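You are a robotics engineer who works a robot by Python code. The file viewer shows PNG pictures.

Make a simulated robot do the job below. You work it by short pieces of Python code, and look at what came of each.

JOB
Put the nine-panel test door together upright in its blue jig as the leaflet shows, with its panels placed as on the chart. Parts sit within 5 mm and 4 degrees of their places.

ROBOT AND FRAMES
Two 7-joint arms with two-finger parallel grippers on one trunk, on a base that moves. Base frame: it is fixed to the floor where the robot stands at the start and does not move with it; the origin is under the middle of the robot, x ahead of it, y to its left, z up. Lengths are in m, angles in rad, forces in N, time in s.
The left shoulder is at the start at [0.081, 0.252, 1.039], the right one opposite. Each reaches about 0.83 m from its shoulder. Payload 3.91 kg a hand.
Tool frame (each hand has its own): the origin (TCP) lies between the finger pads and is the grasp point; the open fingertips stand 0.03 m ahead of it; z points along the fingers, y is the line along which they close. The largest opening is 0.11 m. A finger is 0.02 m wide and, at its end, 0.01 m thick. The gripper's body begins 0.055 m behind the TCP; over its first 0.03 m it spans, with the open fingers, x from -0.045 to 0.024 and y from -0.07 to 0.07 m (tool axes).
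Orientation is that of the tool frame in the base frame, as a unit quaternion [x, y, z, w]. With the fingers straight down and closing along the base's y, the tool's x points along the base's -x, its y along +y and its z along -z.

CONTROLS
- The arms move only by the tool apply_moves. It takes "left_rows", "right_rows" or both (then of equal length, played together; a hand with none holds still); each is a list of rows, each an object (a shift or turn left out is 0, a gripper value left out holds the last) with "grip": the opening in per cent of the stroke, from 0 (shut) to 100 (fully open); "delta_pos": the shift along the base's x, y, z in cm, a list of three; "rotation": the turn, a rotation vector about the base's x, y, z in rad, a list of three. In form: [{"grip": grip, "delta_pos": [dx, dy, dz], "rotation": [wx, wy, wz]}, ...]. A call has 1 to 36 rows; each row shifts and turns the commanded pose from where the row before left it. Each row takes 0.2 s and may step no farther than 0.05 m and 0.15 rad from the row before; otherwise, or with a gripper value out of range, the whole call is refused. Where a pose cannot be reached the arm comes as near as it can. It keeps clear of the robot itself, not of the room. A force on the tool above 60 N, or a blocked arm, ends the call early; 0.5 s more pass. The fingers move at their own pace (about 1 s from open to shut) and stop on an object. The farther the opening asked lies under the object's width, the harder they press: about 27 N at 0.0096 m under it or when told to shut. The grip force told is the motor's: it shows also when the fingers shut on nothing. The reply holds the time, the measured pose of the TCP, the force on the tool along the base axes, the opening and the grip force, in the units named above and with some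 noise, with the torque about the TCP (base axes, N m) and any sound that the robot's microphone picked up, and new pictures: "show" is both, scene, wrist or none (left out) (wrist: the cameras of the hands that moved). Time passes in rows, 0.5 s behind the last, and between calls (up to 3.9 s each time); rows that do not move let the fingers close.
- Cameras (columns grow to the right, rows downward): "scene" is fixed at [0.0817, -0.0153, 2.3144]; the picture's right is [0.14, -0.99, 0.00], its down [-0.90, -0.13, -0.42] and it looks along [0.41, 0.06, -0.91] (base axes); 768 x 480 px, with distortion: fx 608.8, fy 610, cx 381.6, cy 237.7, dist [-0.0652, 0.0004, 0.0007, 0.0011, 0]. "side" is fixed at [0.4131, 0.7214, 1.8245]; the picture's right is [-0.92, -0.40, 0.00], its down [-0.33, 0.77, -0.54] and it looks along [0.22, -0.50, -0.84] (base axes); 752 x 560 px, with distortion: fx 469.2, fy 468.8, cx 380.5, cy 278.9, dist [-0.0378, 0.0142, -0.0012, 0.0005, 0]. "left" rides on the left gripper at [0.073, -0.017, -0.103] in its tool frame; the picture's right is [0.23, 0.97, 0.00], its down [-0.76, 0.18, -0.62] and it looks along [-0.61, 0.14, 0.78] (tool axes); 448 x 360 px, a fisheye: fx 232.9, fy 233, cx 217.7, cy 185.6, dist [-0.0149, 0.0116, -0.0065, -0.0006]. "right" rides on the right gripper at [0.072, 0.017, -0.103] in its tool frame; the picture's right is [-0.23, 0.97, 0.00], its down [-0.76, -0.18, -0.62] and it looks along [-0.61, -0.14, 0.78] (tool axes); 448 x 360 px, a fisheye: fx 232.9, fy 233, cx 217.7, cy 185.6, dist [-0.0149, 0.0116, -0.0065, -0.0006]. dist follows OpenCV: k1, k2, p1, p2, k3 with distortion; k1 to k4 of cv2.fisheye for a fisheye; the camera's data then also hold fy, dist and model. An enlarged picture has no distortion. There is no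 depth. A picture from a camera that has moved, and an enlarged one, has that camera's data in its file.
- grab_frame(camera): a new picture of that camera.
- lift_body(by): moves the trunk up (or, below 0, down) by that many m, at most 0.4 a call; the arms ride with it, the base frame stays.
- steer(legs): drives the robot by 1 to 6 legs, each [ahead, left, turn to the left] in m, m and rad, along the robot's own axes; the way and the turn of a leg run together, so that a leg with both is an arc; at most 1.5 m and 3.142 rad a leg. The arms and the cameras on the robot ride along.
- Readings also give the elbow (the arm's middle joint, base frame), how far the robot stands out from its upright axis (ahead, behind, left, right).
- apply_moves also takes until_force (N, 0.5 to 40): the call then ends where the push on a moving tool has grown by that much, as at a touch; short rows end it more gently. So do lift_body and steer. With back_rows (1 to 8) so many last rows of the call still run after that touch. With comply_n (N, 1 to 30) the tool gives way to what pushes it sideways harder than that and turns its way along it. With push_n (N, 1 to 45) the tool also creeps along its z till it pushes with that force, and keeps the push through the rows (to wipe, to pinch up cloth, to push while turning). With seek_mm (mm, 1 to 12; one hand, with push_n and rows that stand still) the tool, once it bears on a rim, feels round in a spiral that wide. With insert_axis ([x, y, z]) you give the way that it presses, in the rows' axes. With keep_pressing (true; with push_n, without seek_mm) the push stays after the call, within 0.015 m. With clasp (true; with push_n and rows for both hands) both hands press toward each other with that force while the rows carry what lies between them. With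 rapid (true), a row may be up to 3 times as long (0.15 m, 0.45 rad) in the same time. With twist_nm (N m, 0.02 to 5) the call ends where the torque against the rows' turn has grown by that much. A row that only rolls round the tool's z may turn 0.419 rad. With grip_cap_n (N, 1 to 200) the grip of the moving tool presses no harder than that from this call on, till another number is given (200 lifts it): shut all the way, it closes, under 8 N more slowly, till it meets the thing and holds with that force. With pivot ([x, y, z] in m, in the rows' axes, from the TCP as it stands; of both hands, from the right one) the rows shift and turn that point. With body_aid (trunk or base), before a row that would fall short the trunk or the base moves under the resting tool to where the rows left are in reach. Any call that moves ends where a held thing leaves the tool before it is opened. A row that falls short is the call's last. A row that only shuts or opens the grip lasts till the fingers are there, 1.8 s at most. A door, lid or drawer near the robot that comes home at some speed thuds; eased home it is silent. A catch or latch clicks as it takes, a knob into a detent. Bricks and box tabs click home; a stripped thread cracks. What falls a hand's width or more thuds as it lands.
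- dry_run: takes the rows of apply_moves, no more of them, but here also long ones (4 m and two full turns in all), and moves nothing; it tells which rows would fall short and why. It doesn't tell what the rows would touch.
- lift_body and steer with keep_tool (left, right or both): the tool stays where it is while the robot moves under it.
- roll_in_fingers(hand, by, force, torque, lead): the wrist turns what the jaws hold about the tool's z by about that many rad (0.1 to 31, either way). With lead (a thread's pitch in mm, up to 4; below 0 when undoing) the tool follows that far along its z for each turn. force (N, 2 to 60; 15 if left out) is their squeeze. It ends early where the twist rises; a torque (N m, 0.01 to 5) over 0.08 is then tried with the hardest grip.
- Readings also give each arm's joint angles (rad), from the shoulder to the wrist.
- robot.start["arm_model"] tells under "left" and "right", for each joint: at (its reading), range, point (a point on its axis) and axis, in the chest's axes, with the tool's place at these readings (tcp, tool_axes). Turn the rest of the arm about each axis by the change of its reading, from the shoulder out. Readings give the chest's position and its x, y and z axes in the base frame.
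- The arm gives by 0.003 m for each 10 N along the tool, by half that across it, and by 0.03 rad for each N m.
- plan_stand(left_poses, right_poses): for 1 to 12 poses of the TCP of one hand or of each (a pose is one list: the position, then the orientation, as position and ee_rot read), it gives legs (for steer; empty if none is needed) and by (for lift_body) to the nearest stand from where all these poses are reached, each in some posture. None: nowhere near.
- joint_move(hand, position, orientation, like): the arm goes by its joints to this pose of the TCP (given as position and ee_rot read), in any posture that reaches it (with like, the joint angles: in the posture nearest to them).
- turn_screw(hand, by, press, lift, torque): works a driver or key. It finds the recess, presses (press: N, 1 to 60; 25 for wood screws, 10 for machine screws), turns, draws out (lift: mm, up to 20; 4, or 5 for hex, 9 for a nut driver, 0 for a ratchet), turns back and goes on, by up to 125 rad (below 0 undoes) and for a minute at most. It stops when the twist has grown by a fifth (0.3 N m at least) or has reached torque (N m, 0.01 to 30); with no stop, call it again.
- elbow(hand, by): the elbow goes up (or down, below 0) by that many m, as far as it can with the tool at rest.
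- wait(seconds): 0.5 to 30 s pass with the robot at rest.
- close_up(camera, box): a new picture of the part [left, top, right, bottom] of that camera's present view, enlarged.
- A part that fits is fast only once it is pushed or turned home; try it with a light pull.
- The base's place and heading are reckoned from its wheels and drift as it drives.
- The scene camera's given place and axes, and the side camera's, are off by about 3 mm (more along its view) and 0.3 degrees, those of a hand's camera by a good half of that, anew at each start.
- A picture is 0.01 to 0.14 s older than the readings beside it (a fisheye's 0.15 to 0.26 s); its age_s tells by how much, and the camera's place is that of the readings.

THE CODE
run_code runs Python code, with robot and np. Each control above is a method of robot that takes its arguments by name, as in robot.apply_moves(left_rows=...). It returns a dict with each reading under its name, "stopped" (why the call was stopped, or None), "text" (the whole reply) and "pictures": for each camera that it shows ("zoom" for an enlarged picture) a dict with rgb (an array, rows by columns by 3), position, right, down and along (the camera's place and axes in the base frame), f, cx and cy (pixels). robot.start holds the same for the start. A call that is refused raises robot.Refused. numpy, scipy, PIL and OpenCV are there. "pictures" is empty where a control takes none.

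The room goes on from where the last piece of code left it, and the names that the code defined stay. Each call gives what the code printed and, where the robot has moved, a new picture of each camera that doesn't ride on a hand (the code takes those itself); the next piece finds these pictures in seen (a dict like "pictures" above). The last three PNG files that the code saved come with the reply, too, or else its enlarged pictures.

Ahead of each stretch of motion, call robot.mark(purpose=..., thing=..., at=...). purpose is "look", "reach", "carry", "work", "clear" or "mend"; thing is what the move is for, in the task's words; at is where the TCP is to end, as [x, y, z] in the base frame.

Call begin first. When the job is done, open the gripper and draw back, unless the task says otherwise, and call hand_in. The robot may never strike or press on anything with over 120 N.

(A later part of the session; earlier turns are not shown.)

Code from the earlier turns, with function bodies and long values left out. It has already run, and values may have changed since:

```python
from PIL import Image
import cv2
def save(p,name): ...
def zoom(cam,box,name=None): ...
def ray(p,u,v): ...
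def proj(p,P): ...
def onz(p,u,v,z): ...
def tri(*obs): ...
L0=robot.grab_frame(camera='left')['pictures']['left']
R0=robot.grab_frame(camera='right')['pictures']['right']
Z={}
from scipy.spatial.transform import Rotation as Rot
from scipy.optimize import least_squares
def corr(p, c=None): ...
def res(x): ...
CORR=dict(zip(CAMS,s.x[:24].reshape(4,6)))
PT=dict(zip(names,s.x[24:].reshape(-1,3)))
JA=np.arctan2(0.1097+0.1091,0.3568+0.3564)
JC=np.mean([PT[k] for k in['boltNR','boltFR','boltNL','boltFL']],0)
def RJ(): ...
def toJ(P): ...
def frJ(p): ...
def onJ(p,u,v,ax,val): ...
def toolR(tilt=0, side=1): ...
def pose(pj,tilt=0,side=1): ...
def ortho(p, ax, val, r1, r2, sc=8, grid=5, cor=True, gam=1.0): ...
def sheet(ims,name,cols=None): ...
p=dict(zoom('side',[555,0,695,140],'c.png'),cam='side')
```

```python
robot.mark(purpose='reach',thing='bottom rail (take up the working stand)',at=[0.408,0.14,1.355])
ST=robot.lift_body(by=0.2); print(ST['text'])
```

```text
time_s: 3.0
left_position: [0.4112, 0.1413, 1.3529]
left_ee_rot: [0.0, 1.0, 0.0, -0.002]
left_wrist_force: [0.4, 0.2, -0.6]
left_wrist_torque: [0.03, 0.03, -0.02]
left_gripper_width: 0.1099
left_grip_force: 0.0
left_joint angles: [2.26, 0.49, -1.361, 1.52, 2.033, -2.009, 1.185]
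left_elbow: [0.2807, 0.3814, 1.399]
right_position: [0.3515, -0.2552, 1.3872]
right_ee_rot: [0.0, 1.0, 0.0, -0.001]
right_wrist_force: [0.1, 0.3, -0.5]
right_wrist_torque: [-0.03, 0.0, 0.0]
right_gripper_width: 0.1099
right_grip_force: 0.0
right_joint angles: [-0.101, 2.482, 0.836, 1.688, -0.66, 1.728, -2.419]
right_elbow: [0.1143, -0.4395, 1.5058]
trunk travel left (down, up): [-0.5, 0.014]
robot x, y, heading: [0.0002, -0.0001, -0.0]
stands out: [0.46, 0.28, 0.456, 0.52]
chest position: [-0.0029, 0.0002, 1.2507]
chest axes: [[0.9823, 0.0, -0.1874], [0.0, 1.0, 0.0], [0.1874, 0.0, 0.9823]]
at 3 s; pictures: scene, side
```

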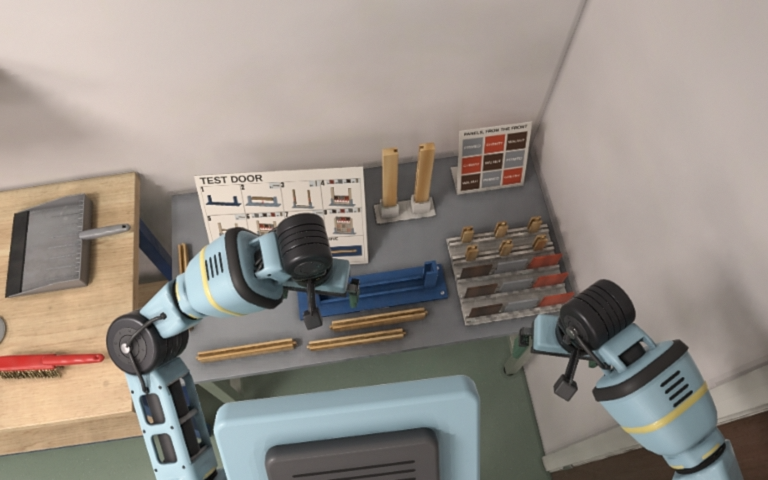

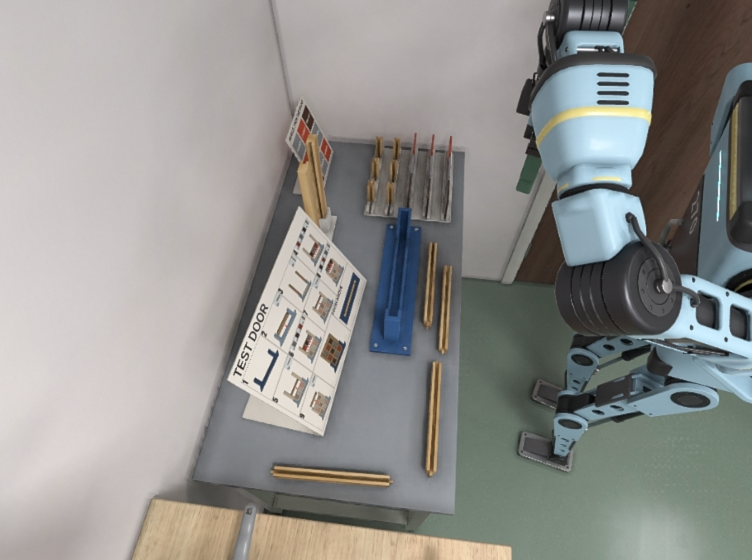

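```python
AM=robot.start['arm_model']
def rotm(a,t):
    K=np.array([[0,-a[2],a[1]],[a[2],0,-a[0]],[-a[1],a[0],0]]); return np.eye(3)+np.sin(t)*K+(1-np.cos(t))*K@K
_M={h:dict(at=np.array(AM[h]['at']),P=np.array(AM[h]['point']),A=np.array([np.array(a)/np.linalg.norm(a) for a in AM[h]['axis']]),tcp=np.array(AM[h]['tcp']),T=Rot.from_matrix(np.array(AM[h]['tool_axes']).T).as_matrix(),rng=np.array(AM[h]['range'])) for h in AM}
def fk(h,q,ch):
    m=_M[h]; R=ch[1].copy(); t=ch[0].copy(); pts=[];ax=[]
    for i in range(7):
        pts.append(R@m['P'][i]+t); ax.append(R@m['A'][i])
        Ri=rotm(m['A'][i],q[i]-m['at'][i]); t=t+R@(m['P'][i]-Ri@m['P'][i]); R=R@Ri
    return R@m['tcp']+t,R@m['T'],np.array(pts),np.array(ax)
def chest(st): return np.array(st['chest position']),np.array(st['chest axes']).T
def jac(p,pts,ax): return np.vstack([np.cross(ax,p-pts).T,ax.T])
def ik(h,p,R,q,ch,it=60):
    q=np.array(q,float); rng=_M[h]['rng']
    for _ in range(it):
        pp,RR,pts,ax=fk(h,q,ch); e=np.r_[p-pp,0.3*Rot.from_matrix(R@RR.T).as_rotvec()]
        if np.linalg.norm(e)<2e-5: break
        J=jac(pp,pts,ax); J[3:]*=.3; free=np.ones(7)
        for k in range(3):
            Jf=J*free; dq=Jf.T@np.linalg.solve(Jf@Jf.T+1e-4*np.eye(6),e)
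            bad=((q<=rng[:,0]+1e-6)&(dq<0))|((q>=rng[:,1]-1e-6)&(dq>0))
            if not bad.any(): break
            free[bad]=0
        dq*=min(1,0.4/max(1e-9,abs(dq).max())); q=np.clip(q+dq,rng[:,0],rng[:,1])
    return q,np.linalg.norm(e)
for h in('left','right'):
    p,R,pts,ax=fk(h,ST[h+'_joint angles'],chest(ST)); print(p,ST[h+'_position'],pts[3],ST[h+'_elbow'])
def chest_at(n,u,hd):
    c,R=chest(ST); Rz=Rot.from_euler('z',JA+np.radians(hd)).as_matrix(); return frJ([n,u,0])+Rz@c,Rz@R
rs=np.random.RandomState(0)
def sols(h,pj,R,ch,N=25):
    out=[];rng=_M[h]['rng']
    for _ in range(N):
        q,e=ik(h,frJ(pj),R,rs.uniform(rng[:,0]*.8+rng[:,1]*.2,rng[:,1]*.8+rng[:,0]*.2),ch,40)
        if e<1e-3: out.append((min((q-rng[:,0]).min(),(rng[:,1]-q).min()),q,toJ(fk(h,q,ch)[2][3])))
    return sorted(out,key=lambda s:-s[0])
d=np.radians
KEY=[('right','stileL up',[.23,-.085,1.14],0,1),('right','stileL over',[0,.14,1.21],0,1),('right','stileR over',[0,-.14,1.21],0,1),('right','m_a3',[.105,-.47,.84],d(0),1),('right','c1',[-.115,-.456,.84],d(15),1),('right','row1R',[0,-.075,.875],d(15),1),('right','row1L',[0,.075,.875],d(-15),-1),('left','R1',[-.086,0,.8],0,1),('left','mid over',[0,0,1.14],0,1)]
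for stand in[(-.40,.08,0),(-.38,.03,0),(-.40,.03,10)]:
    ch=chest_at(*stand); print(stand)
    for h,nm,pj,t,sd in KEY:
        s_=sols(h,pj,toolR(t,sd),ch,14)
        print('  ',nm,len(s_),*( [round(s_[0][0],2),s_[0][1].round(2),s_[0][2].round(2)] if s_ else []))
```

```text
[0.4113 0.1408 1.3525] [0.4112, 0.1413, 1.3529] [0.2834 0.383  1.4   ] [0.2807, 0.3814, 1.399]
[ 0.3516 -0.2538  1.387 ] [0.3515, -0.2552, 1.3872] [ 0.115  -0.4382  1.5063] [0.1143, -0.4395, 1.5058]
(-0.4, 0.08, 0)
   stileL up 12 0.22 [ 2.12  0.09 -2.34  0.66 -0.77  1.46 -1.19] [-0.06 -0.18  1.34]
   stileL over 6 0.44 [ 2.2   0.05 -1.65  1.46 -1.13  1.57 -0.18] [-0.08 -0.16  1.39]
   stileR over 8 0.36 [ 2.61  0.73 -2.17  1.93 -1.    1.41 -0.61] [-0.2  -0.38  1.43]
   m_a3 9 0.72 [ 1.15  0.87 -1.11  0.81  1.31 -1.29  1.46] [-0.18 -0.41  1.12]
   c1 12 0.61 [-0.1   1.33 -0.23  1.9   0.9  -1.28  2.07] [-0.38 -0.49  1.16]
   row1R 11 0.43 [ 1.74  0.4  -2.14  1.77 -1.76  1.27 -0.13] [-0.07 -0.28  1.22]
   row1L 7 0.48 [ 0.95  0.29 -1.12  1.69  0.92 -1.53 -0.43] [-0.15 -0.24  1.02]
   R1 7 0.4 [ 1.11 -0.   -1.65  1.47  0.93 -1.45 -0.03] [-0.12  0.3   1.04]
   mid over 8 0.33 [ 1.89 -0.   -1.48  1.48  1.69 -1.68 -0.08] [-0.05  0.3   1.29]
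(-0.38, 0.03, 0)
   stileL up 5 0.12 [ 1.71  0.1  -1.05  0.78  1.15 -1.89  2.17] [-0.03 -0.23  1.25]
   stileL over 3 0.09 [ 1.88 -0.14 -1.22  1.36 -1.52  1.92 -0.04] [-0.04 -0.15  1.29]
   stileR over 7 0.15 [ 1.94  0.71 -1.31  1.98 -1.28  1.86 -0.24] [-0.1  -0.42  1.3 ]
   m_a3 10 0.88 [ 1.36  0.99 -1.62  1.13  1.53 -1.12  1.73] [-0.17 -0.48  1.16]
   c1 12 0.45 [-0.2   1.11 -0.05  2.06  0.73 -1.51  2.07] [-0.39 -0.52  1.1 ]
   row1R 3 0.1 [ 1.98  0.05 -2.47  1.76 -1.46  0.93 -0.01] [-0.03 -0.22  1.3 ]
   row1L 7 0.64 [ 1.3   0.24 -1.6   1.65  1.15 -1.22 -0.14] [-0.07 -0.27  1.1 ]
   R1 9 0.49 [ 1.04  0.16 -1.6   1.68  0.85 -1.52 -0.02] [-0.11  0.31  1.03]
   mid over 5 0.28 [ 1.84  0.15 -1.41  1.7   1.67 -1.73 -0.  ] [-0.03  0.3   1.28]
(-0.4, 0.03, 10)
   stileL up 6 0.38 [ 2.17  0.35 -2.18  1.   -0.99  1.42 -0.91] [-0.03 -0.25  1.36]
   stileL over 2 0.02 [ 1.81  0.03 -1.15  1.47 -1.56  1.99  0.05] [-0.01 -0.14  1.27]
   stileR over 7 0.18 [-0.34  2.38  0.78  2.07  2.21 -1.32  2.68] [-0.16 -0.4   1.46]
   m_a3 14 0.79 [ 1.4   1.22 -1.78  1.24 -1.51  1.01 -1.38] [-0.16 -0.49  1.19]
   c1 14 0.41 [-0.22  1.74 -0.57  2.1  -2.25  0.89 -0.5 ] [-0.24 -0.53  1.27]
   row1R 9 0.24 [ 1.2   0.58 -1.46  1.86 -2.11  1.77 -0.13] [-0.06 -0.33  1.09]
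   row1L 11 0.62 [ 1.08  0.4  -1.29  1.75  1.   -1.39 -0.17] [-0.07 -0.27  1.05]
   R1 5 0.32 [ 0.8  -0.04 -1.3   1.49  0.58 -1.69 -0.42] [-0.23  0.27  0.98]
   mid over 5 0.35 [ 1.92 -0.05 -1.5   1.45  1.72 -1.65 -0.23] [-0.1   0.29  1.3 ]
at 3 s; pictures: none, as the robot has not moved
```

```python
tgt=frJ([-0.40,0.10,0]); dl=tgt@RJ(); print(tgt,dl)
ST=robot.steer(legs=[[0,0,float(JA)],[float(dl[0]),float(dl[1]),0]]); print(ST['text'])
L1=dict(robot.grab_frame(camera='left')['pictures']['left'],cam='left'); R1=dict(robot.grab_frame(camera='right')['pictures']['right'],cam='right')
sheet([L1['rgb'],R1['rgb']],'a.png')
```

```text
[0.225  0.0682 0.    ] [ 0.2351 -0.0008  0.    ]
time_s: 6.3
left_position: [0.5728, 0.3259, 1.356]
left_ee_rot: [-0.151, 0.988, 0.0, 0.002]
left_wrist_force: [-0.4, -0.2, -0.4]
left_wrist_torque: [-0.01, -0.02, -0.01]
left_gripper_width: 0.1099
left_grip_force: 0.0
left_joint angles: [2.264, 0.49, -1.36, 1.522, 2.035, -2.011, 1.189]
left_elbow: [0.3771, 0.5213, 1.4015]
right_position: [0.6335, -0.0692, 1.3887]
right_ee_rot: [-0.151, 0.989, 0.0, 0.002]
right_wrist_force: [-0.4, 0.1, -0.1]
right_wrist_torque: [0.01, -0.04, -0.02]
right_gripper_width: 0.1099
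right_grip_force: 0.0
right_joint angles: [-0.098, 2.48, 0.838, 1.688, -0.66, 1.728, -2.417]
right_elbow: [0.4615, -0.3151, 1.509]
trunk travel left (down, up): [-0.5, 0.015]
robot x, y, heading: [0.2246, 0.0702, 0.301]
stands out: [0.456, 0.28, 0.456, 0.52]
chest position: [0.2209, 0.069, 1.2513]
chest axes: [[0.9382, 0.2925, -0.1852], [-0.2976, 0.9547, 0.0], [0.1768, 0.0551, 0.9827]]
at 6 s; pictures: scene, side, a.png
```

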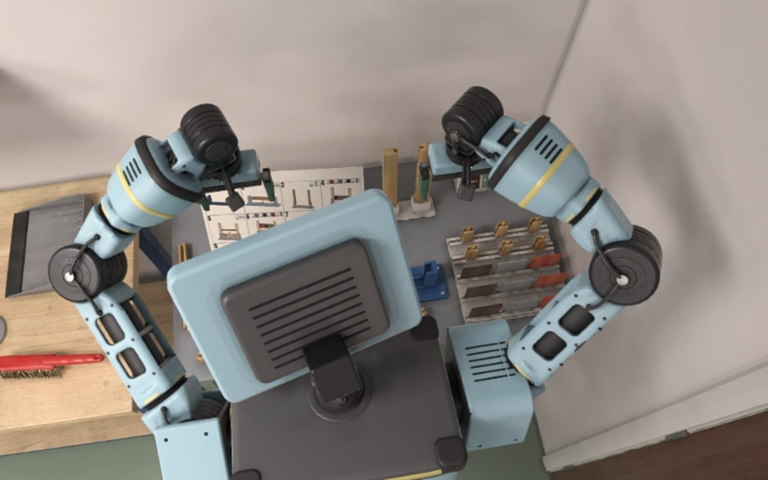

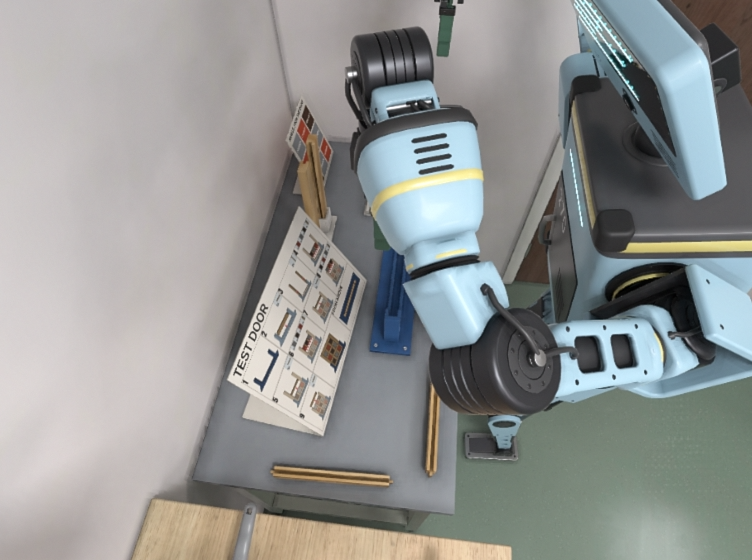

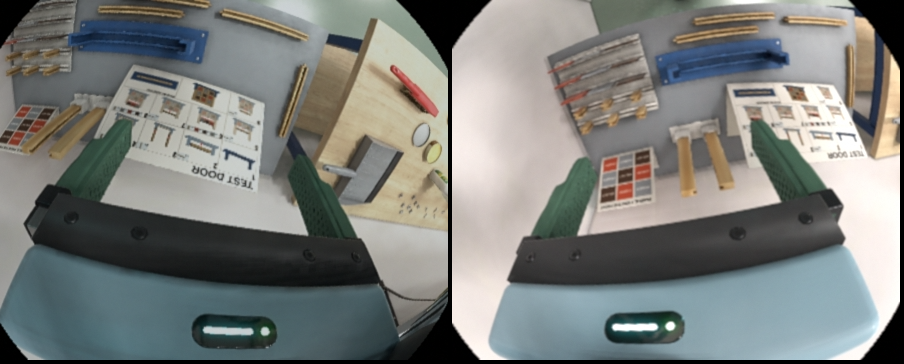

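```python
KA=JA; KC=JC.copy()
def RK(): return Rot.from_euler('z',KA).as_matrix()
def frK(p): return np.array(p)@RK().T+KC
def toK(P): return (np.array(P)-KC)@RK()
def frame(cam): return dict(robot.grab_frame(camera=cam)['pictures'][cam],cam=cam)
def zat(cam,pj,half,fr=None):
    # close-up about a point of the jig frame (m); half: half width in px of the camera's picture
    fr=fr or frame(cam); W=(frJ if cam in('scene','side') else frK)(pj); u,v=proj(corr(fr),W)[0]
    H,Wd=fr['rgb'].shape[:2]
    box=[int(max(0,round(u-half))),int(max(0,round(v-half))),int(min(Wd,round(u+half))),int(min(H,round(v+half)))]
    return dict(zoom(cam,box),cam=cam)
for i in range(4):
    f=frame('right'); print(f['position'],f['along'],f['right'])
BOLT={k:toJ(PT[k]) for k in['boltNR','boltFR','boltNL','boltFL']}
ims=[]
for cam in('left','right'):
    for k,b in BOLT.items():
        p=zat(cam,b,25); Z[cam+k]=p; print(p['f'],p['rgb'].shape)
        ims.append(ortho(p,2,770.5,(b[1]*1000-15,b[1]*1000+15),(b[0]*1000-15,b[0]*1000+15),8))
sheet(ims,'a.png',4)
```

```text
[ 0.5583 -0.0771  1.4926] [ 0.6241  0.0474 -0.7799] [-0.0741  0.9972  0.0013]
[ 0.5583 -0.0771  1.4926] [ 0.6241  0.0474 -0.7799] [-0.0741  0.9972  0.0013]
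[ 0.5583 -0.0771  1.4926] [ 0.6241  0.0474 -0.7799] [-0.0741  0.9972  0.0013]
[ 0.5583 -0.0771  1.4926] [ 0.6241  0.0474 -0.7799] [-0.0741  0.9972  0.0013]
702.5 (448, 448, 3)
866.6 (448, 448, 3)
1244.3 (448, 448, 3)
1433.0 (448, 448, 3)
1470.1 (448, 448, 3)
1653.8 (448, 448, 3)
988.6 (448, 448, 3)
1152.2 (448, 448, 3)
at 6 s; pictures: a.png
```

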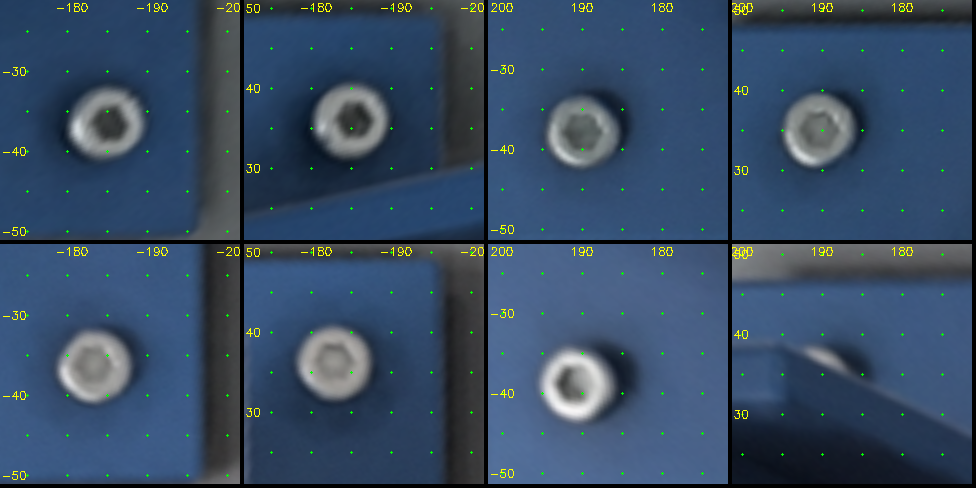

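```python
from scipy import ndimage as ndi
from scipy.spatial.transform import Slerp
CAL=[]   # (camera record, point in J, u, v)
def strip(p): return {k:v for k,v in p.items() if k!='rgb'}
def rect(p,ax,val,r1,r2,sc):
    return ortho(p,ax,val,r1,r2,sc,grid=100000.5)
def findbolt(p,b):
    sc=10; im=rect(p,2,b[2]*1000,(b[1]*1000-11,b[1]*1000+11),(b[0]*1000-11,b[0]*1000+11),sc).astype(float)
    r=ndi.gaussian_filter(im[...,0],1); bg=np.median(r); th=bg+0.45*(np.percentile(r,95)-bg)
    m=ndi.binary_fill_holes(r>th); lab,n=ndi.label(m); 
    if n==0: return None
    i=np.argmax(ndi.sum(m,lab,range(1,n+1)))+1; m=lab==i; ar=m.sum()/sc**2
    if not 48<ar<75: return None
    y,x=ndi.center_of_mass(m); P=np.array([b[0]+(11-(y+.5)/sc)/1000,b[1]+(11-(x+.5)/sc)/1000,b[2]])
    return P
def addobs(p,PJ,Pseen):
    u,v=proj(corr(p),frK(Pseen))[0]; CAL.append((strip(p),np.array(PJ),u,v))
for k,s_ in zip(BOLT,[(-1,-1),(1,-1),(-1,1),(1,1)]): BOLT[k]=np.array([s_[0]*.0362,s_[1]*.1865,.7706])
for cam in('left','right'):
    for k,b in BOLT.items():
        P=findbolt(Z[cam+k],b); print(cam,k,None if P is None else (P-b)*1000)
        if P is not None: addobs(Z[cam+k],b,P)
CORR0={k:v.copy() for k,v in CORR.items()}
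def calib(show=True):
    global KA,KC
    def f(x):
        Rk=Rot.from_euler('z',JA+x[3]).as_matrix(); out=[]
        for p,PJ,u,v in CAL:
            c=x[4:10] if p['cam']=='left' else x[10:16]
            q=corr(p,c); W=Rk@PJ+JC+x[:3]; o,r=ray(q,u,v); e=(W-o)-r*((W-o)@r)
            out+=list(e/(0.0002+0.0007*np.linalg.norm(W-o)))
        out+=list(x[:4]/[.02,.02,.002,.02])
        for c,n in((x[4:10],'left'),(x[10:16],'right')): out+=list((c-CORR0[n])/([.0012]*3+[.002]*3))
        return np.array(out)
    s=least_squares(f,np.zeros(16),x_scale=.001,loss='soft_l1'); x=s.x
    KA=JA+x[3]; KC=JC+x[:3]; CORR['left']=x[4:10]; CORR['right']=x[10:16]
    if show:
        print('K shift mm',x[:3]@RJ()*1000,'yaw deg',np.degrees(x[3]),'\n L',x[4:10]*1000,'\n R',x[10:16]*1000)
        for p,PJ,u,v in CAL[-show:]:
            o,r=ray(corr(p),u,v); o=toK(o); r=r@RK(); print('  ',p['cam'],PJ.round(3),((o+r*(PJ[2]-o[2])/r[2]-PJ)*1000).round(2)[:2])
calib(8)
# ---- motion helpers, all in the jig frame
def TR(tilt=0,yaw=0):
    # fingers down, closing along n, camera toward +u; tilt>0 (deg) leans the wrist toward the camera side's +u before the yaw
    R=np.array([[0,1,0],[1,0,0],[0,0,-1.]]).T
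    return Rot.from_euler('z',yaw,degrees=True).as_matrix()@Rot.from_euler('x',-tilt,degrees=True).as_matrix()@R
def cur(h):
    return toK(ST[h+'_position']),RK().T@Rot.from_quat(ST[h+'_ee_rot']).as_matrix()
def path(p0,R0,wps,v=0.04,w=0.13,blend=0.04,acc=0.012,vend=0.004):
    # wps: list of (position, rotation or None, grip or None). Corners are rounded; turns are spread over the legs up to each given rotation.
    P=[np.array(p0,float)]+[np.array(x[0],float) for x in wps]
    Ls=np.array([max(np.linalg.norm(P[i+1]-P[i]),1e-6) for i in range(len(P)-1)]); S=np.r_[0,np.cumsum(Ls)]
    ks=[0]+[i+1 for i,x in enumerate(wps) if x[1] is not None]; Rs=[R0]+[x[1] for x in wps if x[1] is not None]
    if ks[-1]!=len(wps): ks.append(len(wps)); Rs.append(Rs[-1])
    sl=Slerp(S[ks],Rot.from_matrix(np.array(Rs)))
    s=np.linspace(0,S[-1],1200); X=np.array([np.interp(s,S,np.array(P)[:,i]) for i in range(3)]).T
    for i in range(1,len(P)-1):
        b=min(blend,Ls[i-1]*.5,Ls[i]*.5); m=abs(s-S[i])<b; t=((s[m]-S[i]+b)/(2*b))[:,None]
        A=P[i]+(P[i-1]-P[i])/Ls[i-1]*b; B=P[i]+(P[i+1]-P[i])/Ls[i]*b; X[m]=(1-t)**2*A+2*t*(1-t)*P[i]+t*t*B
    RR=sl(np.clip(s,0,S[-1])); da=(RR[1:]*RR[:-1].inv()).magnitude(); dx=np.linalg.norm(np.diff(X,axis=0),axis=1)
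    de=np.maximum(dx,da*v/w)+1e-12; E=np.r_[0,np.cumsum(de)]; Em=(E[1:]+E[:-1])/2
    vel=np.minimum(v,np.minimum(np.sqrt(vend**2+2*acc*1.5*Em),np.sqrt(vend**2+2*acc*(E[-1]-Em))))
    T=np.r_[0,np.cumsum(de/vel)]; n=max(1,int(np.ceil(T[-1]))); si=np.interp(np.linspace(0,T[-1],n+1),T,s)
    out=[]
    for a in si:
        g=None
        for i,x in enumerate(wps):
            if x[2] is not None and a>S[i]+1e-9: g=x[2]
        out.append((np.array([np.interp(a,s,X[:,i]) for i in range(3)]),sl(min(a,S[-1])).as_matrix(),g))
    return out
def rows(pp):
    out=[]
    for (a,Ra,_),(b,Rb,g) in zip(pp[:-1],pp[1:]):
        r={'delta_pos':[float(x) for x in RK()@(b-a)*100],'rotation':[float(x) for x in RK()@Rot.from_matrix(Rb@Ra.T).as_rotvec()]}
        if g is not None: r['grip']=float(g)
        out.append(r)
    return out
def sim(h,pp,q=None,every=4):
    q=np.array(ST[h+'_joint angles'] if q is None else q); ch=chest(ST)
    for i,(p,R,g) in enumerate(pp):
        q,e=ik(h,frK(p),RK()@R,q,ch)
        if i%every==0 or i==len(pp)-1: print(i,p.round(3),q.round(2),'elb',toK(fk(h,q,ch)[2][3]).round(2),round(e,3))
    return q
def status(h):
    p,R=cur(h); F=np.array(ST[h+'_wrist_force'])@RK(); T=np.array(ST[h+'_wrist_torque'])@RK()
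    print(h,'t',ST['time_s'],'p',(p*1000).round(1),'z',R[:,2].round(3),'y',R[:,1].round(3),'F',F.round(1),'T',T.round(2),'w',ST[h+'_gripper_width'],ST[h+'_grip_force'],'\n    q',ST[h+'_joint angles'],'elb',toK(ST[h+'_elbow']).round(3),'stopped',ST['stopped'],[ (k,v) for k,v in ST.items() if 'sound' in k or 'short' in k or 'hear' in k])
G=lambda mm: mm/1.1
pp=path(*cur('left'),[([-.0858,-.005,.96],TR(),G(30)),([-.0858,-.005,.88],None,None)])
sim('left',pp); print(len(pp),robot.dry_run(left_rows=rows(pp))['text'])
```

```text
left boltNR [-0.3436  1.6701  0.    ]
left boltFR [-0.1736  1.6548  0.    ]
left boltNL [-1.6998  3.6575  0.    ]
left boltFL [-1.2475  4.1012  0.    ]
right boltNR [-0.2741  3.2288  0.    ]
right boltFR [-0.0065  3.7347  0.    ]
right boltNL [-2.7232  4.3976  0.    ]
right boltFL None
K shift mm [-1.3225  3.9837  2.3776] yaw deg 0.2599635498775589 
 L [-0.5498 -0.2685  0.7883  0.1119  0.49   -0.3751] 
 R [ 0.714  -0.1265 -0.7273  0.3228 -0.9437  1.9504]
   left [-0.036 -0.186  0.771] [-0.04 -0.15]
   left [ 0.036 -0.186  0.771] [-0.21 -0.43]
   left [-0.036  0.186  0.771] [0.06 0.12]
   left [0.036 0.186 0.771] [0.19 0.29]
   right [-0.036 -0.186  0.771] [ 0.1  -0.07]
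   right [ 0.036 -0.186  0.771] [0.14 0.05]
   right [-0.036  0.186  0.771] [-0.32 -0.05]
0 [0.011 0.24  1.354] [ 2.27  0.49 -1.37  1.52  2.04 -2.01  1.19] elb [-0.12  0.48  1.4 ] 0.0
4 [-0.013  0.181  1.258] [ 2.1   0.44 -1.37  1.76  1.95 -1.83  1.03] elb [-0.09  0.47  1.36] 0.0
8 [-0.043  0.103  1.133] [ 1.89  0.26 -1.48  1.88  1.73 -1.65  0.75] elb [-0.06  0.41  1.29] 0.0
12 [-0.074  0.025  1.008] [ 1.7   0.03 -1.66  1.77  1.5  -1.5   0.37] elb [-0.05  0.33  1.22] 0.0
16 [-0.086 -0.005  0.889] [ 1.52 -0.09 -1.84  1.58  1.32 -1.33  0.17] elb [-0.06  0.29  1.16] 0.0
17 [-0.086 -0.005  0.88 ] [ 1.5  -0.1  -1.85  1.57  1.31 -1.32  0.16] elb [-0.07  0.29  1.15] 0.0
18 every row is in reach
at 6 s; pictures: scene, side
```

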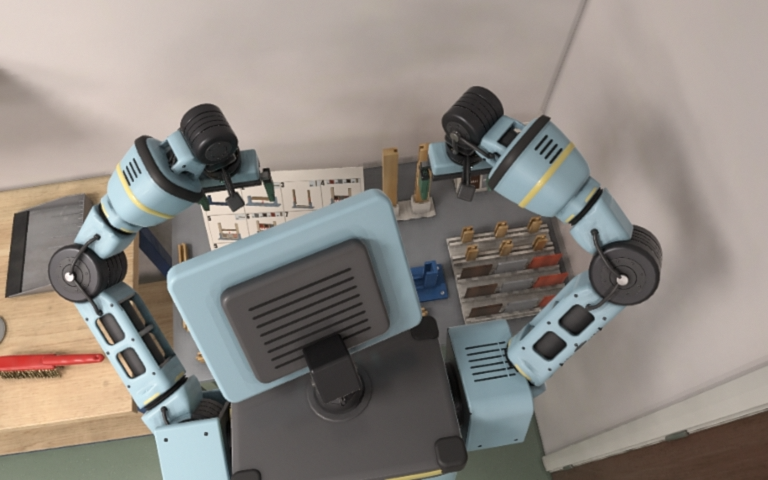

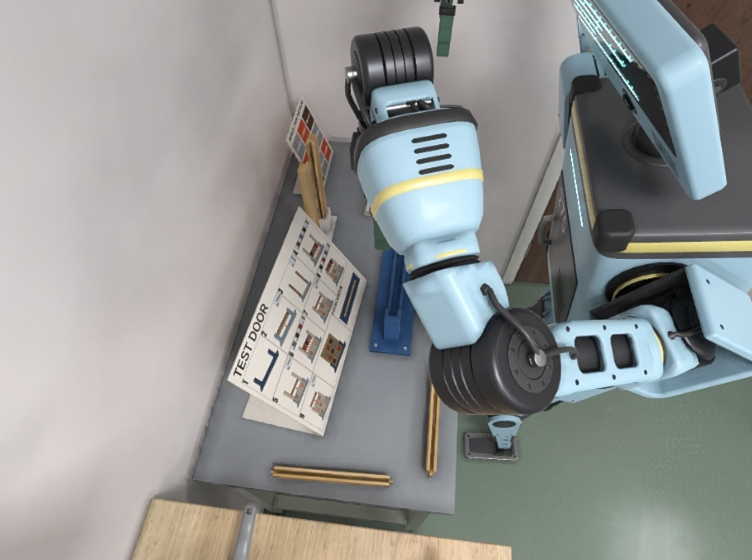

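```python
def run(h,pp,**kw):
    global ST
    rr=rows(pp) if isinstance(pp[0],tuple) else pp
    ST=robot.apply_moves(**{h+'_rows':rr},**kw); status(h); return ST
def mark(purpose,thing,pj): robot.mark(purpose=purpose,thing=thing,at=[float(x) for x in frK(pj)])
mark('reach','bottom rail',[-.0858,-.005,.805])
run('left',pp); print(ST['text'])
f=frame('left'); print(strip(f))
Image.fromarray(f['rgb']).resize((896,720),Image.BICUBIC).save('a.png')
```

```text
left t 10.2 p [-85.4  -4.9 879.9] z [ 0.001 -0.002 -1.   ] y [1.    0.002 0.001] F [-0.3 -0.1  0.3] T [ 0.01 -0.01  0.  ] w 0.0299 0.0 
    q [1.588, -0.126, -1.943, 1.567, 1.391, -1.225, 0.187] elb [-0.061  0.283  1.178] stopped None []
time_s: 10.2
left_position: [0.5542, 0.0632, 0.8823]
left_ee_rot: [0.592, 0.806, 0.0, 0.001]
left_wrist_force: [-0.3, -0.2, 0.3]
left_wrist_torque: [0.01, -0.01, 0.0]
left_gripper_width: 0.0299
left_grip_force: 0.0
left_joint angles: [1.588, -0.126, -1.943, 1.567, 1.391, -1.225, 0.187]
left_elbow: [0.4914, 0.3451, 1.1805]
right_position: [0.6337, -0.0684, 1.3893]
right_ee_rot: [-0.151, 0.989, 0.0, 0.002]
right_wrist_force: [0.2, -0.5, 0.7]
right_wrist_torque: [-0.01, 0.0, 0.0]
right_gripper_width: 0.1099
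right_grip_force: 0.0
right_joint angles: [-0.098, 2.48, 0.838, 1.688, -0.66, 1.73, -2.417]
right_elbow: [0.4615, -0.3151, 1.509]
left joints allow a turn about the tool's z of: [3.142, -3.316]
trunk travel left (down, up): [-0.5, 0.015]
robot x, y, heading: [0.2248, 0.0703, 0.301]
stands out: [0.401, 0.28, 0.313, 0.52]
chest position: [0.2208, 0.069, 1.2517]
chest axes: [[0.938, 0.2924, -0.1862], [-0.2976, 0.9547, 0.0], [0.1777, 0.0554, 0.9825]]
{'position': array([0.5162, 0.1265, 0.9861]), 'right': array([0.8615, 0.5076, 0.0023]), 'down': array([ 0.3953, -0.6737,  0.6245]), 'along': array([ 0.3186, -0.5372, -0.781 ]), 'f': 232.9, 'cx': 217.7, 'cy': 185.6, 'fy': 233.0, 'dist': array([-0.0149,  0.0116, -0.0065, -0.0006]), 'model': 'fisheye', 'age_s': 0.162, 'cam': 'left'}
at 10 s; pictures: scene, side, a.png
```

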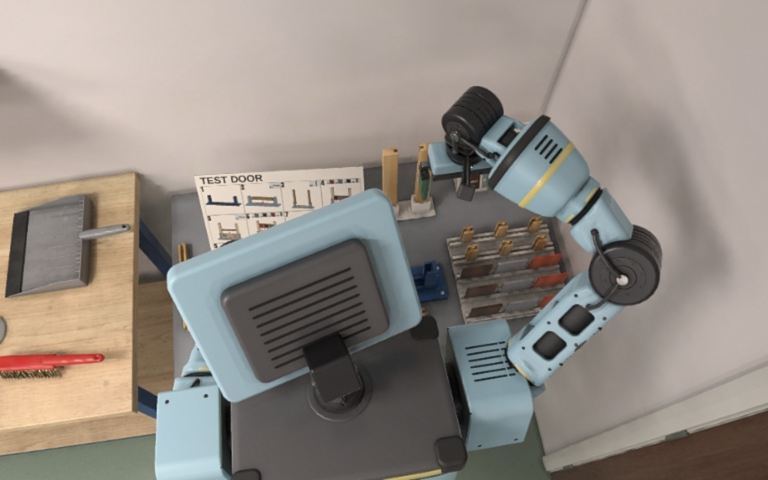

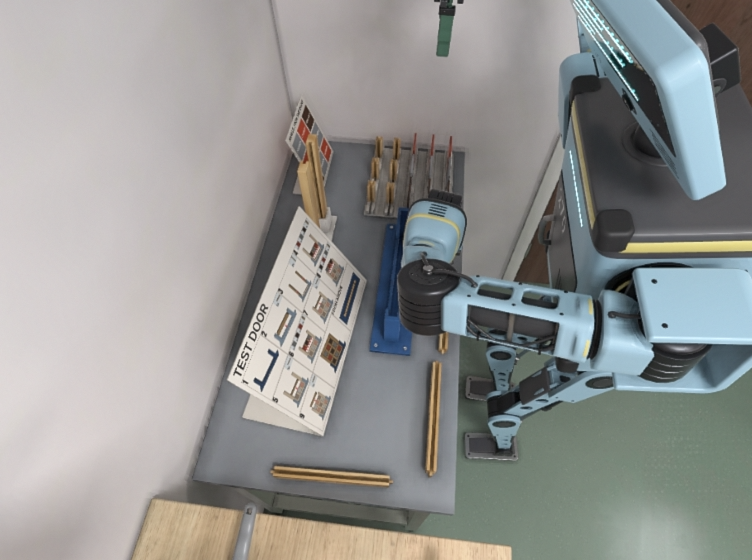

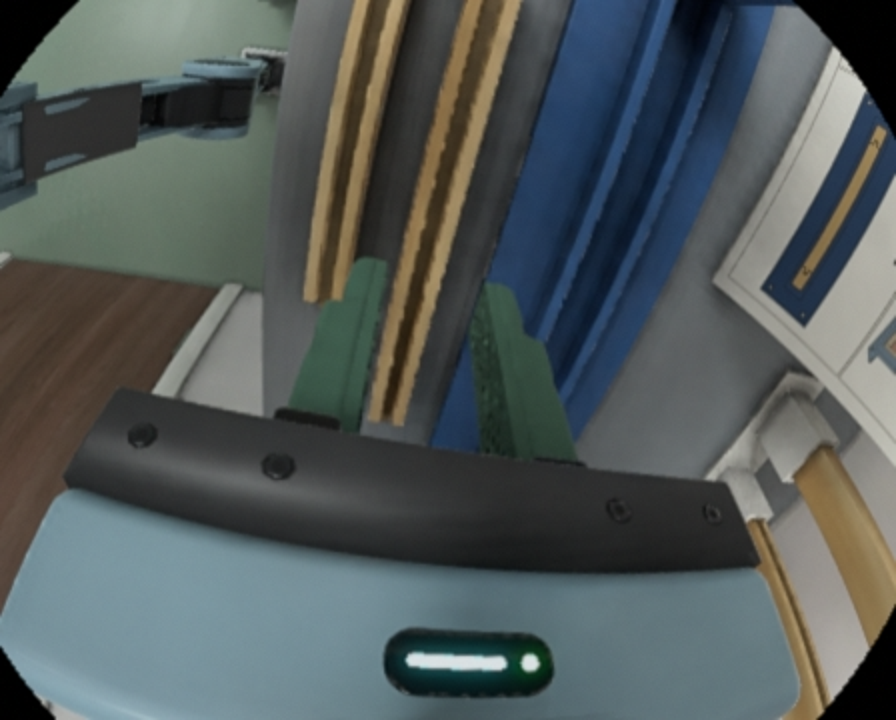

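```python
def zbox(cam,box): return dict(zoom(cam,box),cam=cam)
a=zbox('left',[140,10,380,230]); b=zbox('left',[160,110,280,230])
Z['L2a']=a; Z['L2b']=b; ST2=ST
sheet([ortho(a,2,793.5,(-135,90),(-110,-65),4),ortho(a,2,781,(-135,90),(-25,25),4),ortho(zbox('left',[140,100,220,180]),2,783.5,(-80,0),(-150,-110),6),ortho(zbox('left',[165,170,225,225]),2,793.5,(-145,-85),(-110,-65),6)],'a.png',1)
def toolpts(h,P,st=None):
    st=st or ST; return np.array(st[h+'_position'])+np.array(P)@Rot.from_quat(st[h+'_ee_rot']).as_matrix().T
def over(p,segs,k=2,cor=True,col=(255,0,0)):
    im=cv2.resize(np.asarray(p['rgb']).astype(np.uint8),None,fx=k,fy=k,interpolation=cv2.INTER_CUBIC); q=corr(p) if cor else p
    for A,B in segs:
        uv=proj(q,np.linspace(A,B,8)); uv=((uv+.5)*k-.5)*16
        cv2.polylines(im,[uv.astype(np.int32)],False,col,1,cv2.LINE_AA,4)
    return im
def fingersegs(h,w=None):
    w=(w or ST[h+'_gripper_width'])/2; s=[]
    for sg in(1,-1):
        for A,B in(([.01,sg*w,.03],[.01,sg*w,-.02]),([.01,sg*w,.03],[-.01,sg*w,.03]),([.01,sg*w,.03],[.01,sg*(w+.01),.03]),([-.01,sg*w,.03],[-.01,sg*w,-.02])): s.append(toolpts(h,[A,B]))
    return s
sheet([over(b,fingersegs('left'))],'b.png')
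```

```text
at 10 s; pictures: a.png, b.png
```

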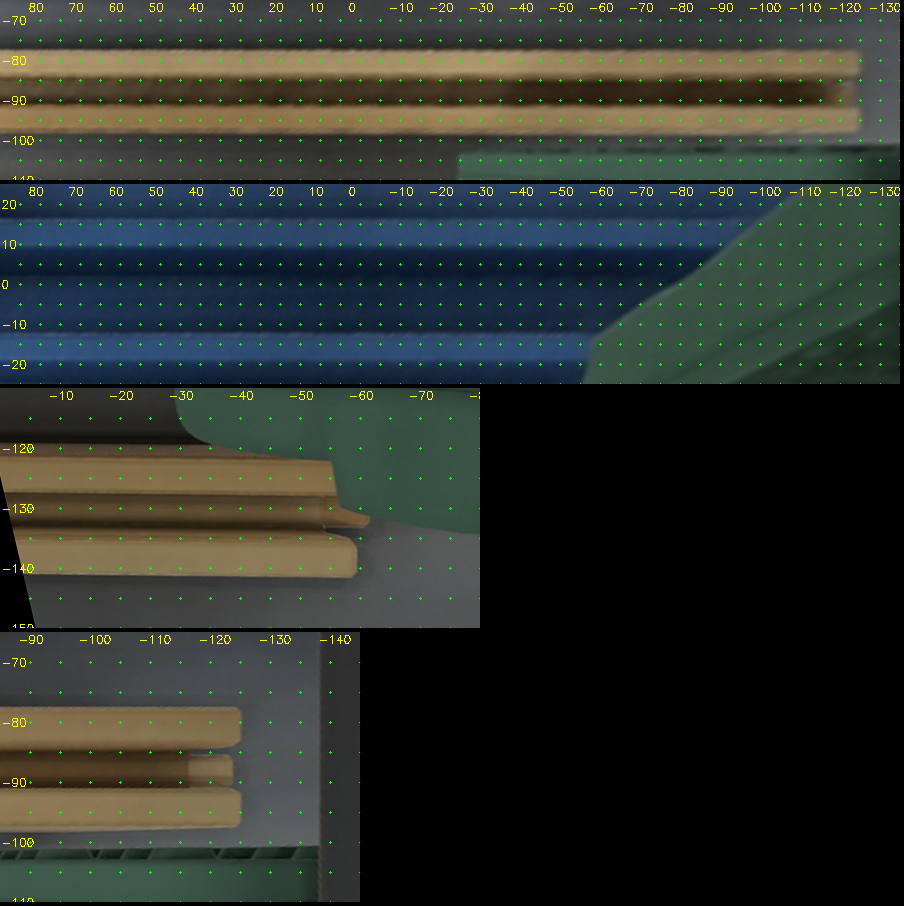

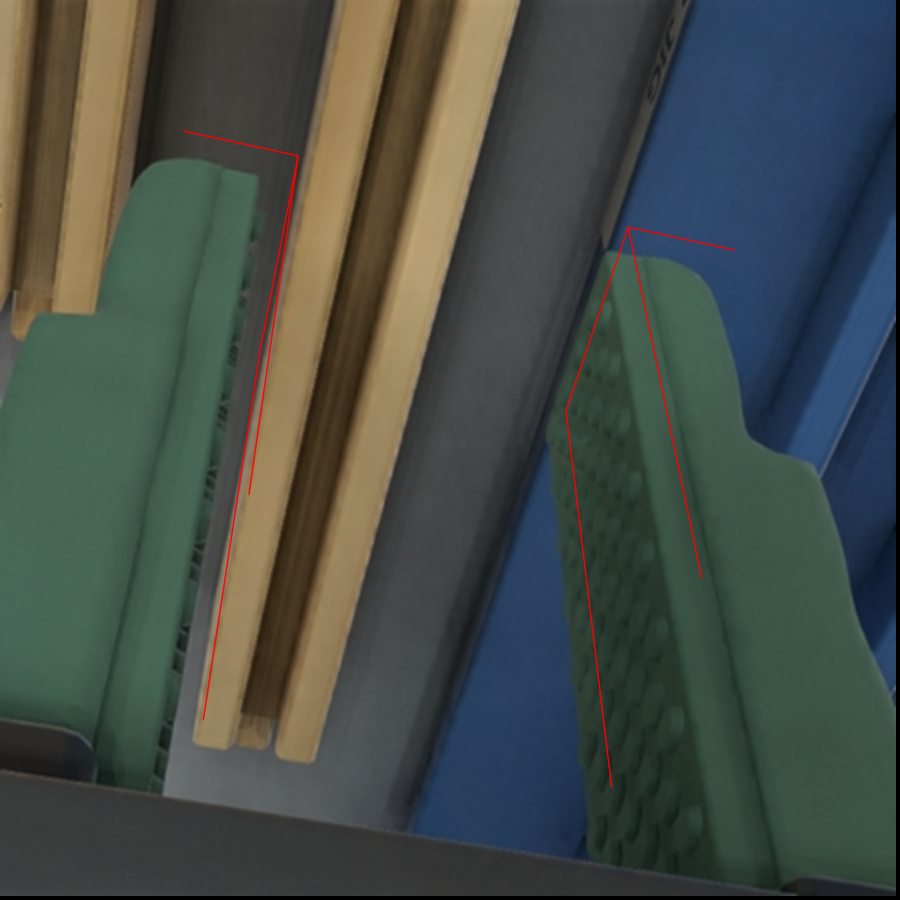

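```python
MS={'left':[],'right':[]}
def camR(p):
    U,_,Vt=np.linalg.svd(np.array([p['right'],p['down'],p['along']]).T); return U@Vt
def addmount(h,p,st):
    R=Rot.from_quat(st[h+'_ee_rot']).as_matrix(); MS[h].append((R.T@(np.array(p['position'])-st[h+'_position']),R.T@camR(p)))
addmount('left',L0,robot.start); addmount('right',R0,robot.start); addmount('left',f,ST); fr=frame('right'); addmount('right',fr,ST)
for h in MS:
    for t,R in MS[h]: print(h,t,R.T.ravel())
def mount(h): return np.mean([m[0] for m in MS[h]],0),Rot.from_matrix([m[1] for m in MS[h]]).mean().as_matrix()
def intool(p):
    t,R=mount(p['cam']); q=dict(p); q['position']=t; q['right'],q['down'],q['along']=R.T; return q
def orthoT(p,xv,ry,rz,sc=10,grid=5):
    q=corr(intool(p)); a=ry[0]+(np.arange(int((ry[1]-ry[0])*sc))+.5)/sc; b=rz[1]-(np.arange(int((rz[1]-rz[0])*sc))+.5)/sc
    A,B=np.meshgrid(a,b); uv=proj(q,np.stack([np.full(A.shape,float(xv)),A,B],-1).reshape(-1,3)/1000).reshape(A.shape+(2,)).astype(np.float32)
    im=np.ascontiguousarray(cv2.remap(np.asarray(p['rgb']).astype(np.uint8),uv[...,0],uv[...,1],cv2.INTER_CUBIC))
    for g in np.arange(np.ceil(ry[0]/grid)*grid,ry[1],grid):
        x=int(round((g-ry[0])*sc-.5))
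        for h in np.arange(np.ceil(rz[0]/grid)*grid,rz[1],grid): cv2.circle(im,(x,int(round((rz[1]-h)*sc-.5))),1,(255,0,0),-1)
        if g%(2*grid)==0: cv2.putText(im,'%d'%g,(x-12,11),0,0.38,(255,255,0),1)
    for h in np.arange(np.ceil(rz[0]/grid)*grid,rz[1],grid):
        if h%(2*grid)==0: cv2.putText(im,'%d'%h,(1,int((rz[1]-h)*sc)+4),0,0.38,(255,255,0),1)
    return im
Z['Lf']=zbox('left',[130,110,300,245])
Z['Rfa']=zbox('right',[60,145,160,245]); Z['Rfb']=zbox('right',[285,110,385,210])
sheet([orthoT(Z['Lf'],10,(-45,45),(-35,40)),],'a.png')
sheet([orthoT(Z['Rfa'],10,(-85,-40),(-35,40)),orthoT(Z['Rfb'],10,(40,85),(-35,40))],'b.png')
sheet([orthoT(L1,10,(-85,-40),(-35,40)),orthoT(L1,10,(40,85),(-35,40))],'c.png')
```

```text
left [ 0.0723 -0.0161 -0.1025] [ 0.2283  0.9736  0.0024 -0.7599  0.1798 -0.6247 -0.6086  0.1408  0.7809]
left [ 0.0716 -0.0172 -0.1039] [ 0.2267  0.974  -0.0015 -0.762   0.1764 -0.6231 -0.6066  0.1424  0.7822]
right [ 0.073   0.0155 -0.1038] [-0.2271  0.9739  0.0019 -0.7618 -0.1764 -0.6233 -0.6067 -0.1431  0.7819]
right [ 0.0733  0.0153 -0.1041] [-0.2275  0.9738 -0.0006 -0.7627 -0.1786 -0.6216 -0.6054 -0.1409  0.7833]
at 10 s; pictures: a.png, b.png, c.png
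```

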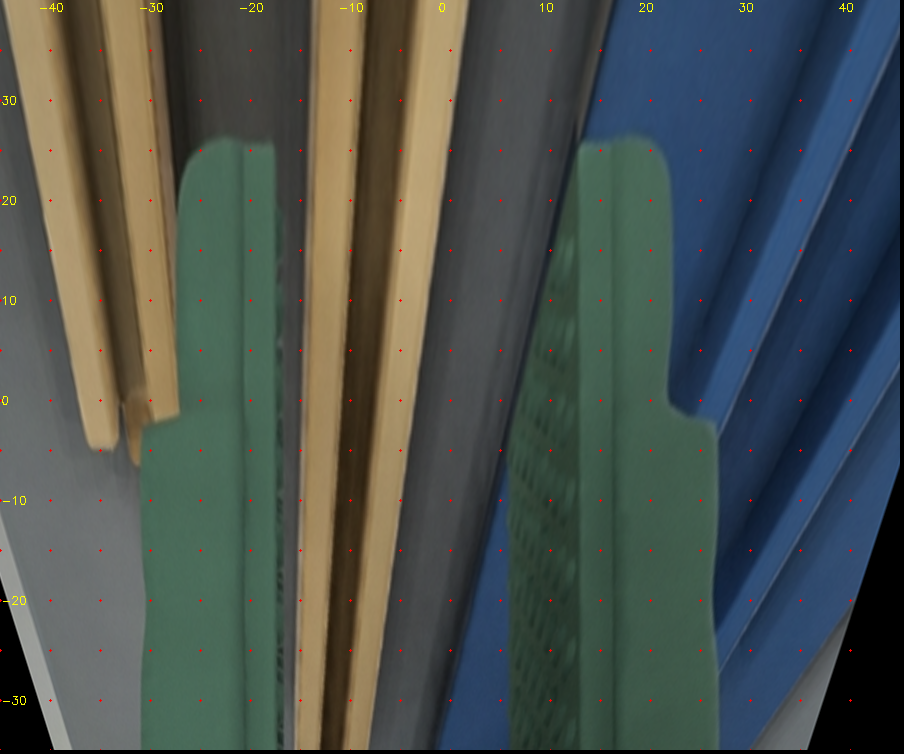

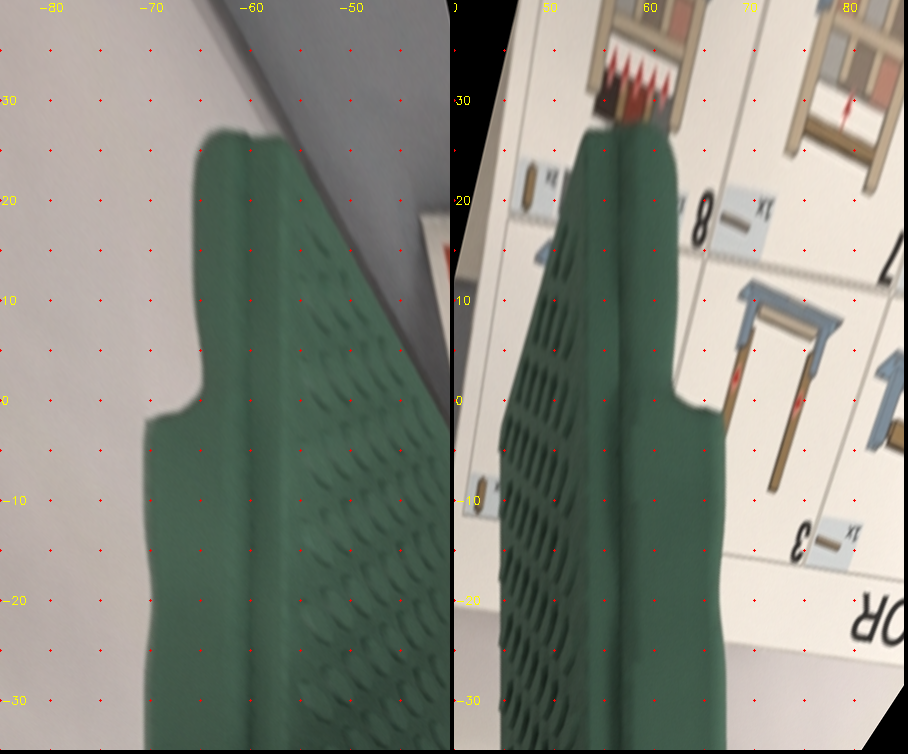

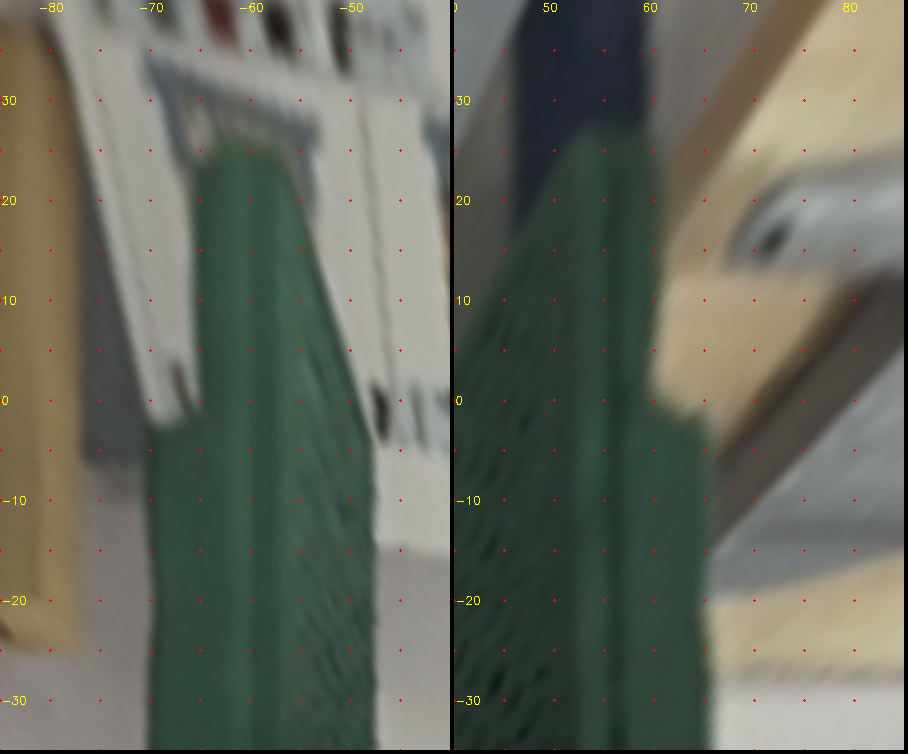

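```python
for i in range(3):
    r=robot.grab_frame(camera='right'); p=r['pictures']['right']; print([k for k in r],r.get('time_s'),p['position'],p['along'],p['right'])
print(r['text'])
for h,p in(('left',f),('right',fr)):
    P,R,_,_=fk(h,ST[h+'_joint angles'],chest(ST)); print(h,R.T@(p['position']-P),(R.T@camR(p)).T.ravel(), P-ST[h+'_position'])
for h,p in(('left',L0),('right',R0)):
    P,R,_,_=fk(h,robot.start[h+'_joint angles'],chest(robot.start)); print(h,R.T@(p['position']-P),(R.T@camR(p)).T.ravel(), P-robot.start[h+'_position'])
```

```text
['stopped', 'text', 'taken', 'pictures'] None [ 0.5588 -0.0757  1.4931] [ 0.623   0.0466 -0.7809] [-0.0735  0.9973  0.001 ]
['stopped', 'text', 'taken', 'pictures'] None [ 0.5588 -0.0757  1.4931] [ 0.623   0.0466 -0.7809] [-0.0735  0.9973  0.001 ]
['stopped', 'text', 'taken', 'pictures'] None [ 0.5588 -0.0757  1.4931] [ 0.623   0.0466 -0.7809] [-0.0735  0.9973  0.001 ]
taken
left [ 0.0723 -0.0168 -0.1034] [ 0.227   0.9739 -0.0007 -0.7609  0.1769 -0.6242 -0.6078  0.1423  0.7812] [-0.0002 -0.0006  0.0004]
right [ 0.0736  0.0155 -0.1034] [-0.2262  0.9741 -0.0013 -0.7619 -0.1778 -0.6227 -0.6069 -0.1399  0.7824] [ 0.0002 -0.0002  0.0006]
left [ 0.0736 -0.015  -0.1028] [ 0.2252  0.9743  0.001  -0.763   0.1769 -0.6218 -0.606   0.1393  0.7832] [ 0.0016 -0.0009 -0.    ]
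right [ 0.0728  0.0176 -0.1048] [-0.2256  0.9742  0.0028 -0.7614 -0.1746 -0.6244 -0.6078 -0.143   0.7811] [-0.0004 -0.0021 -0.0011]
at 10 s; pictures: none, as the robot has not moved
```

```python
for k in('boltNR','boltFR'):
    p=zat('right',BOLT[k],25); P=findbolt(p,BOLT[k]); P0=findbolt(Z['right'+k],BOLT[k])
    p2=dict(p); 
    for kk in('position','right','down','along'): p2[kk]=Z['right'+k][kk]
    P2=findbolt(p2,BOLT[k])
    print(k,'new pose',(P-BOLT[k])*1000,'old picture',(P0-BOLT[k])*1000,'new picture, old pose',(P2-BOLT[k])*1000)
print(robot.dry_run(left_rows=[{'delta_pos':[0,0,0]}]).keys())
```

```text
boltNR new pose [-0.0689  1.1195  0.    ] old picture [ 0.1029 -0.0635  0.    ] new picture, old pose [0.1352 0.0084 0.    ]
boltFR new pose [-0.4168  1.0309  0.    ] old picture [0.131  0.0422 0.    ] new picture, old pose [-0.2233 -0.0412  0.    ]
dict_keys(['stopped', 'text', 'every row is in reach', 'pictures'])
at 10 s; pictures: scene, side, 100_zoom.png, 102_zoom.png
```

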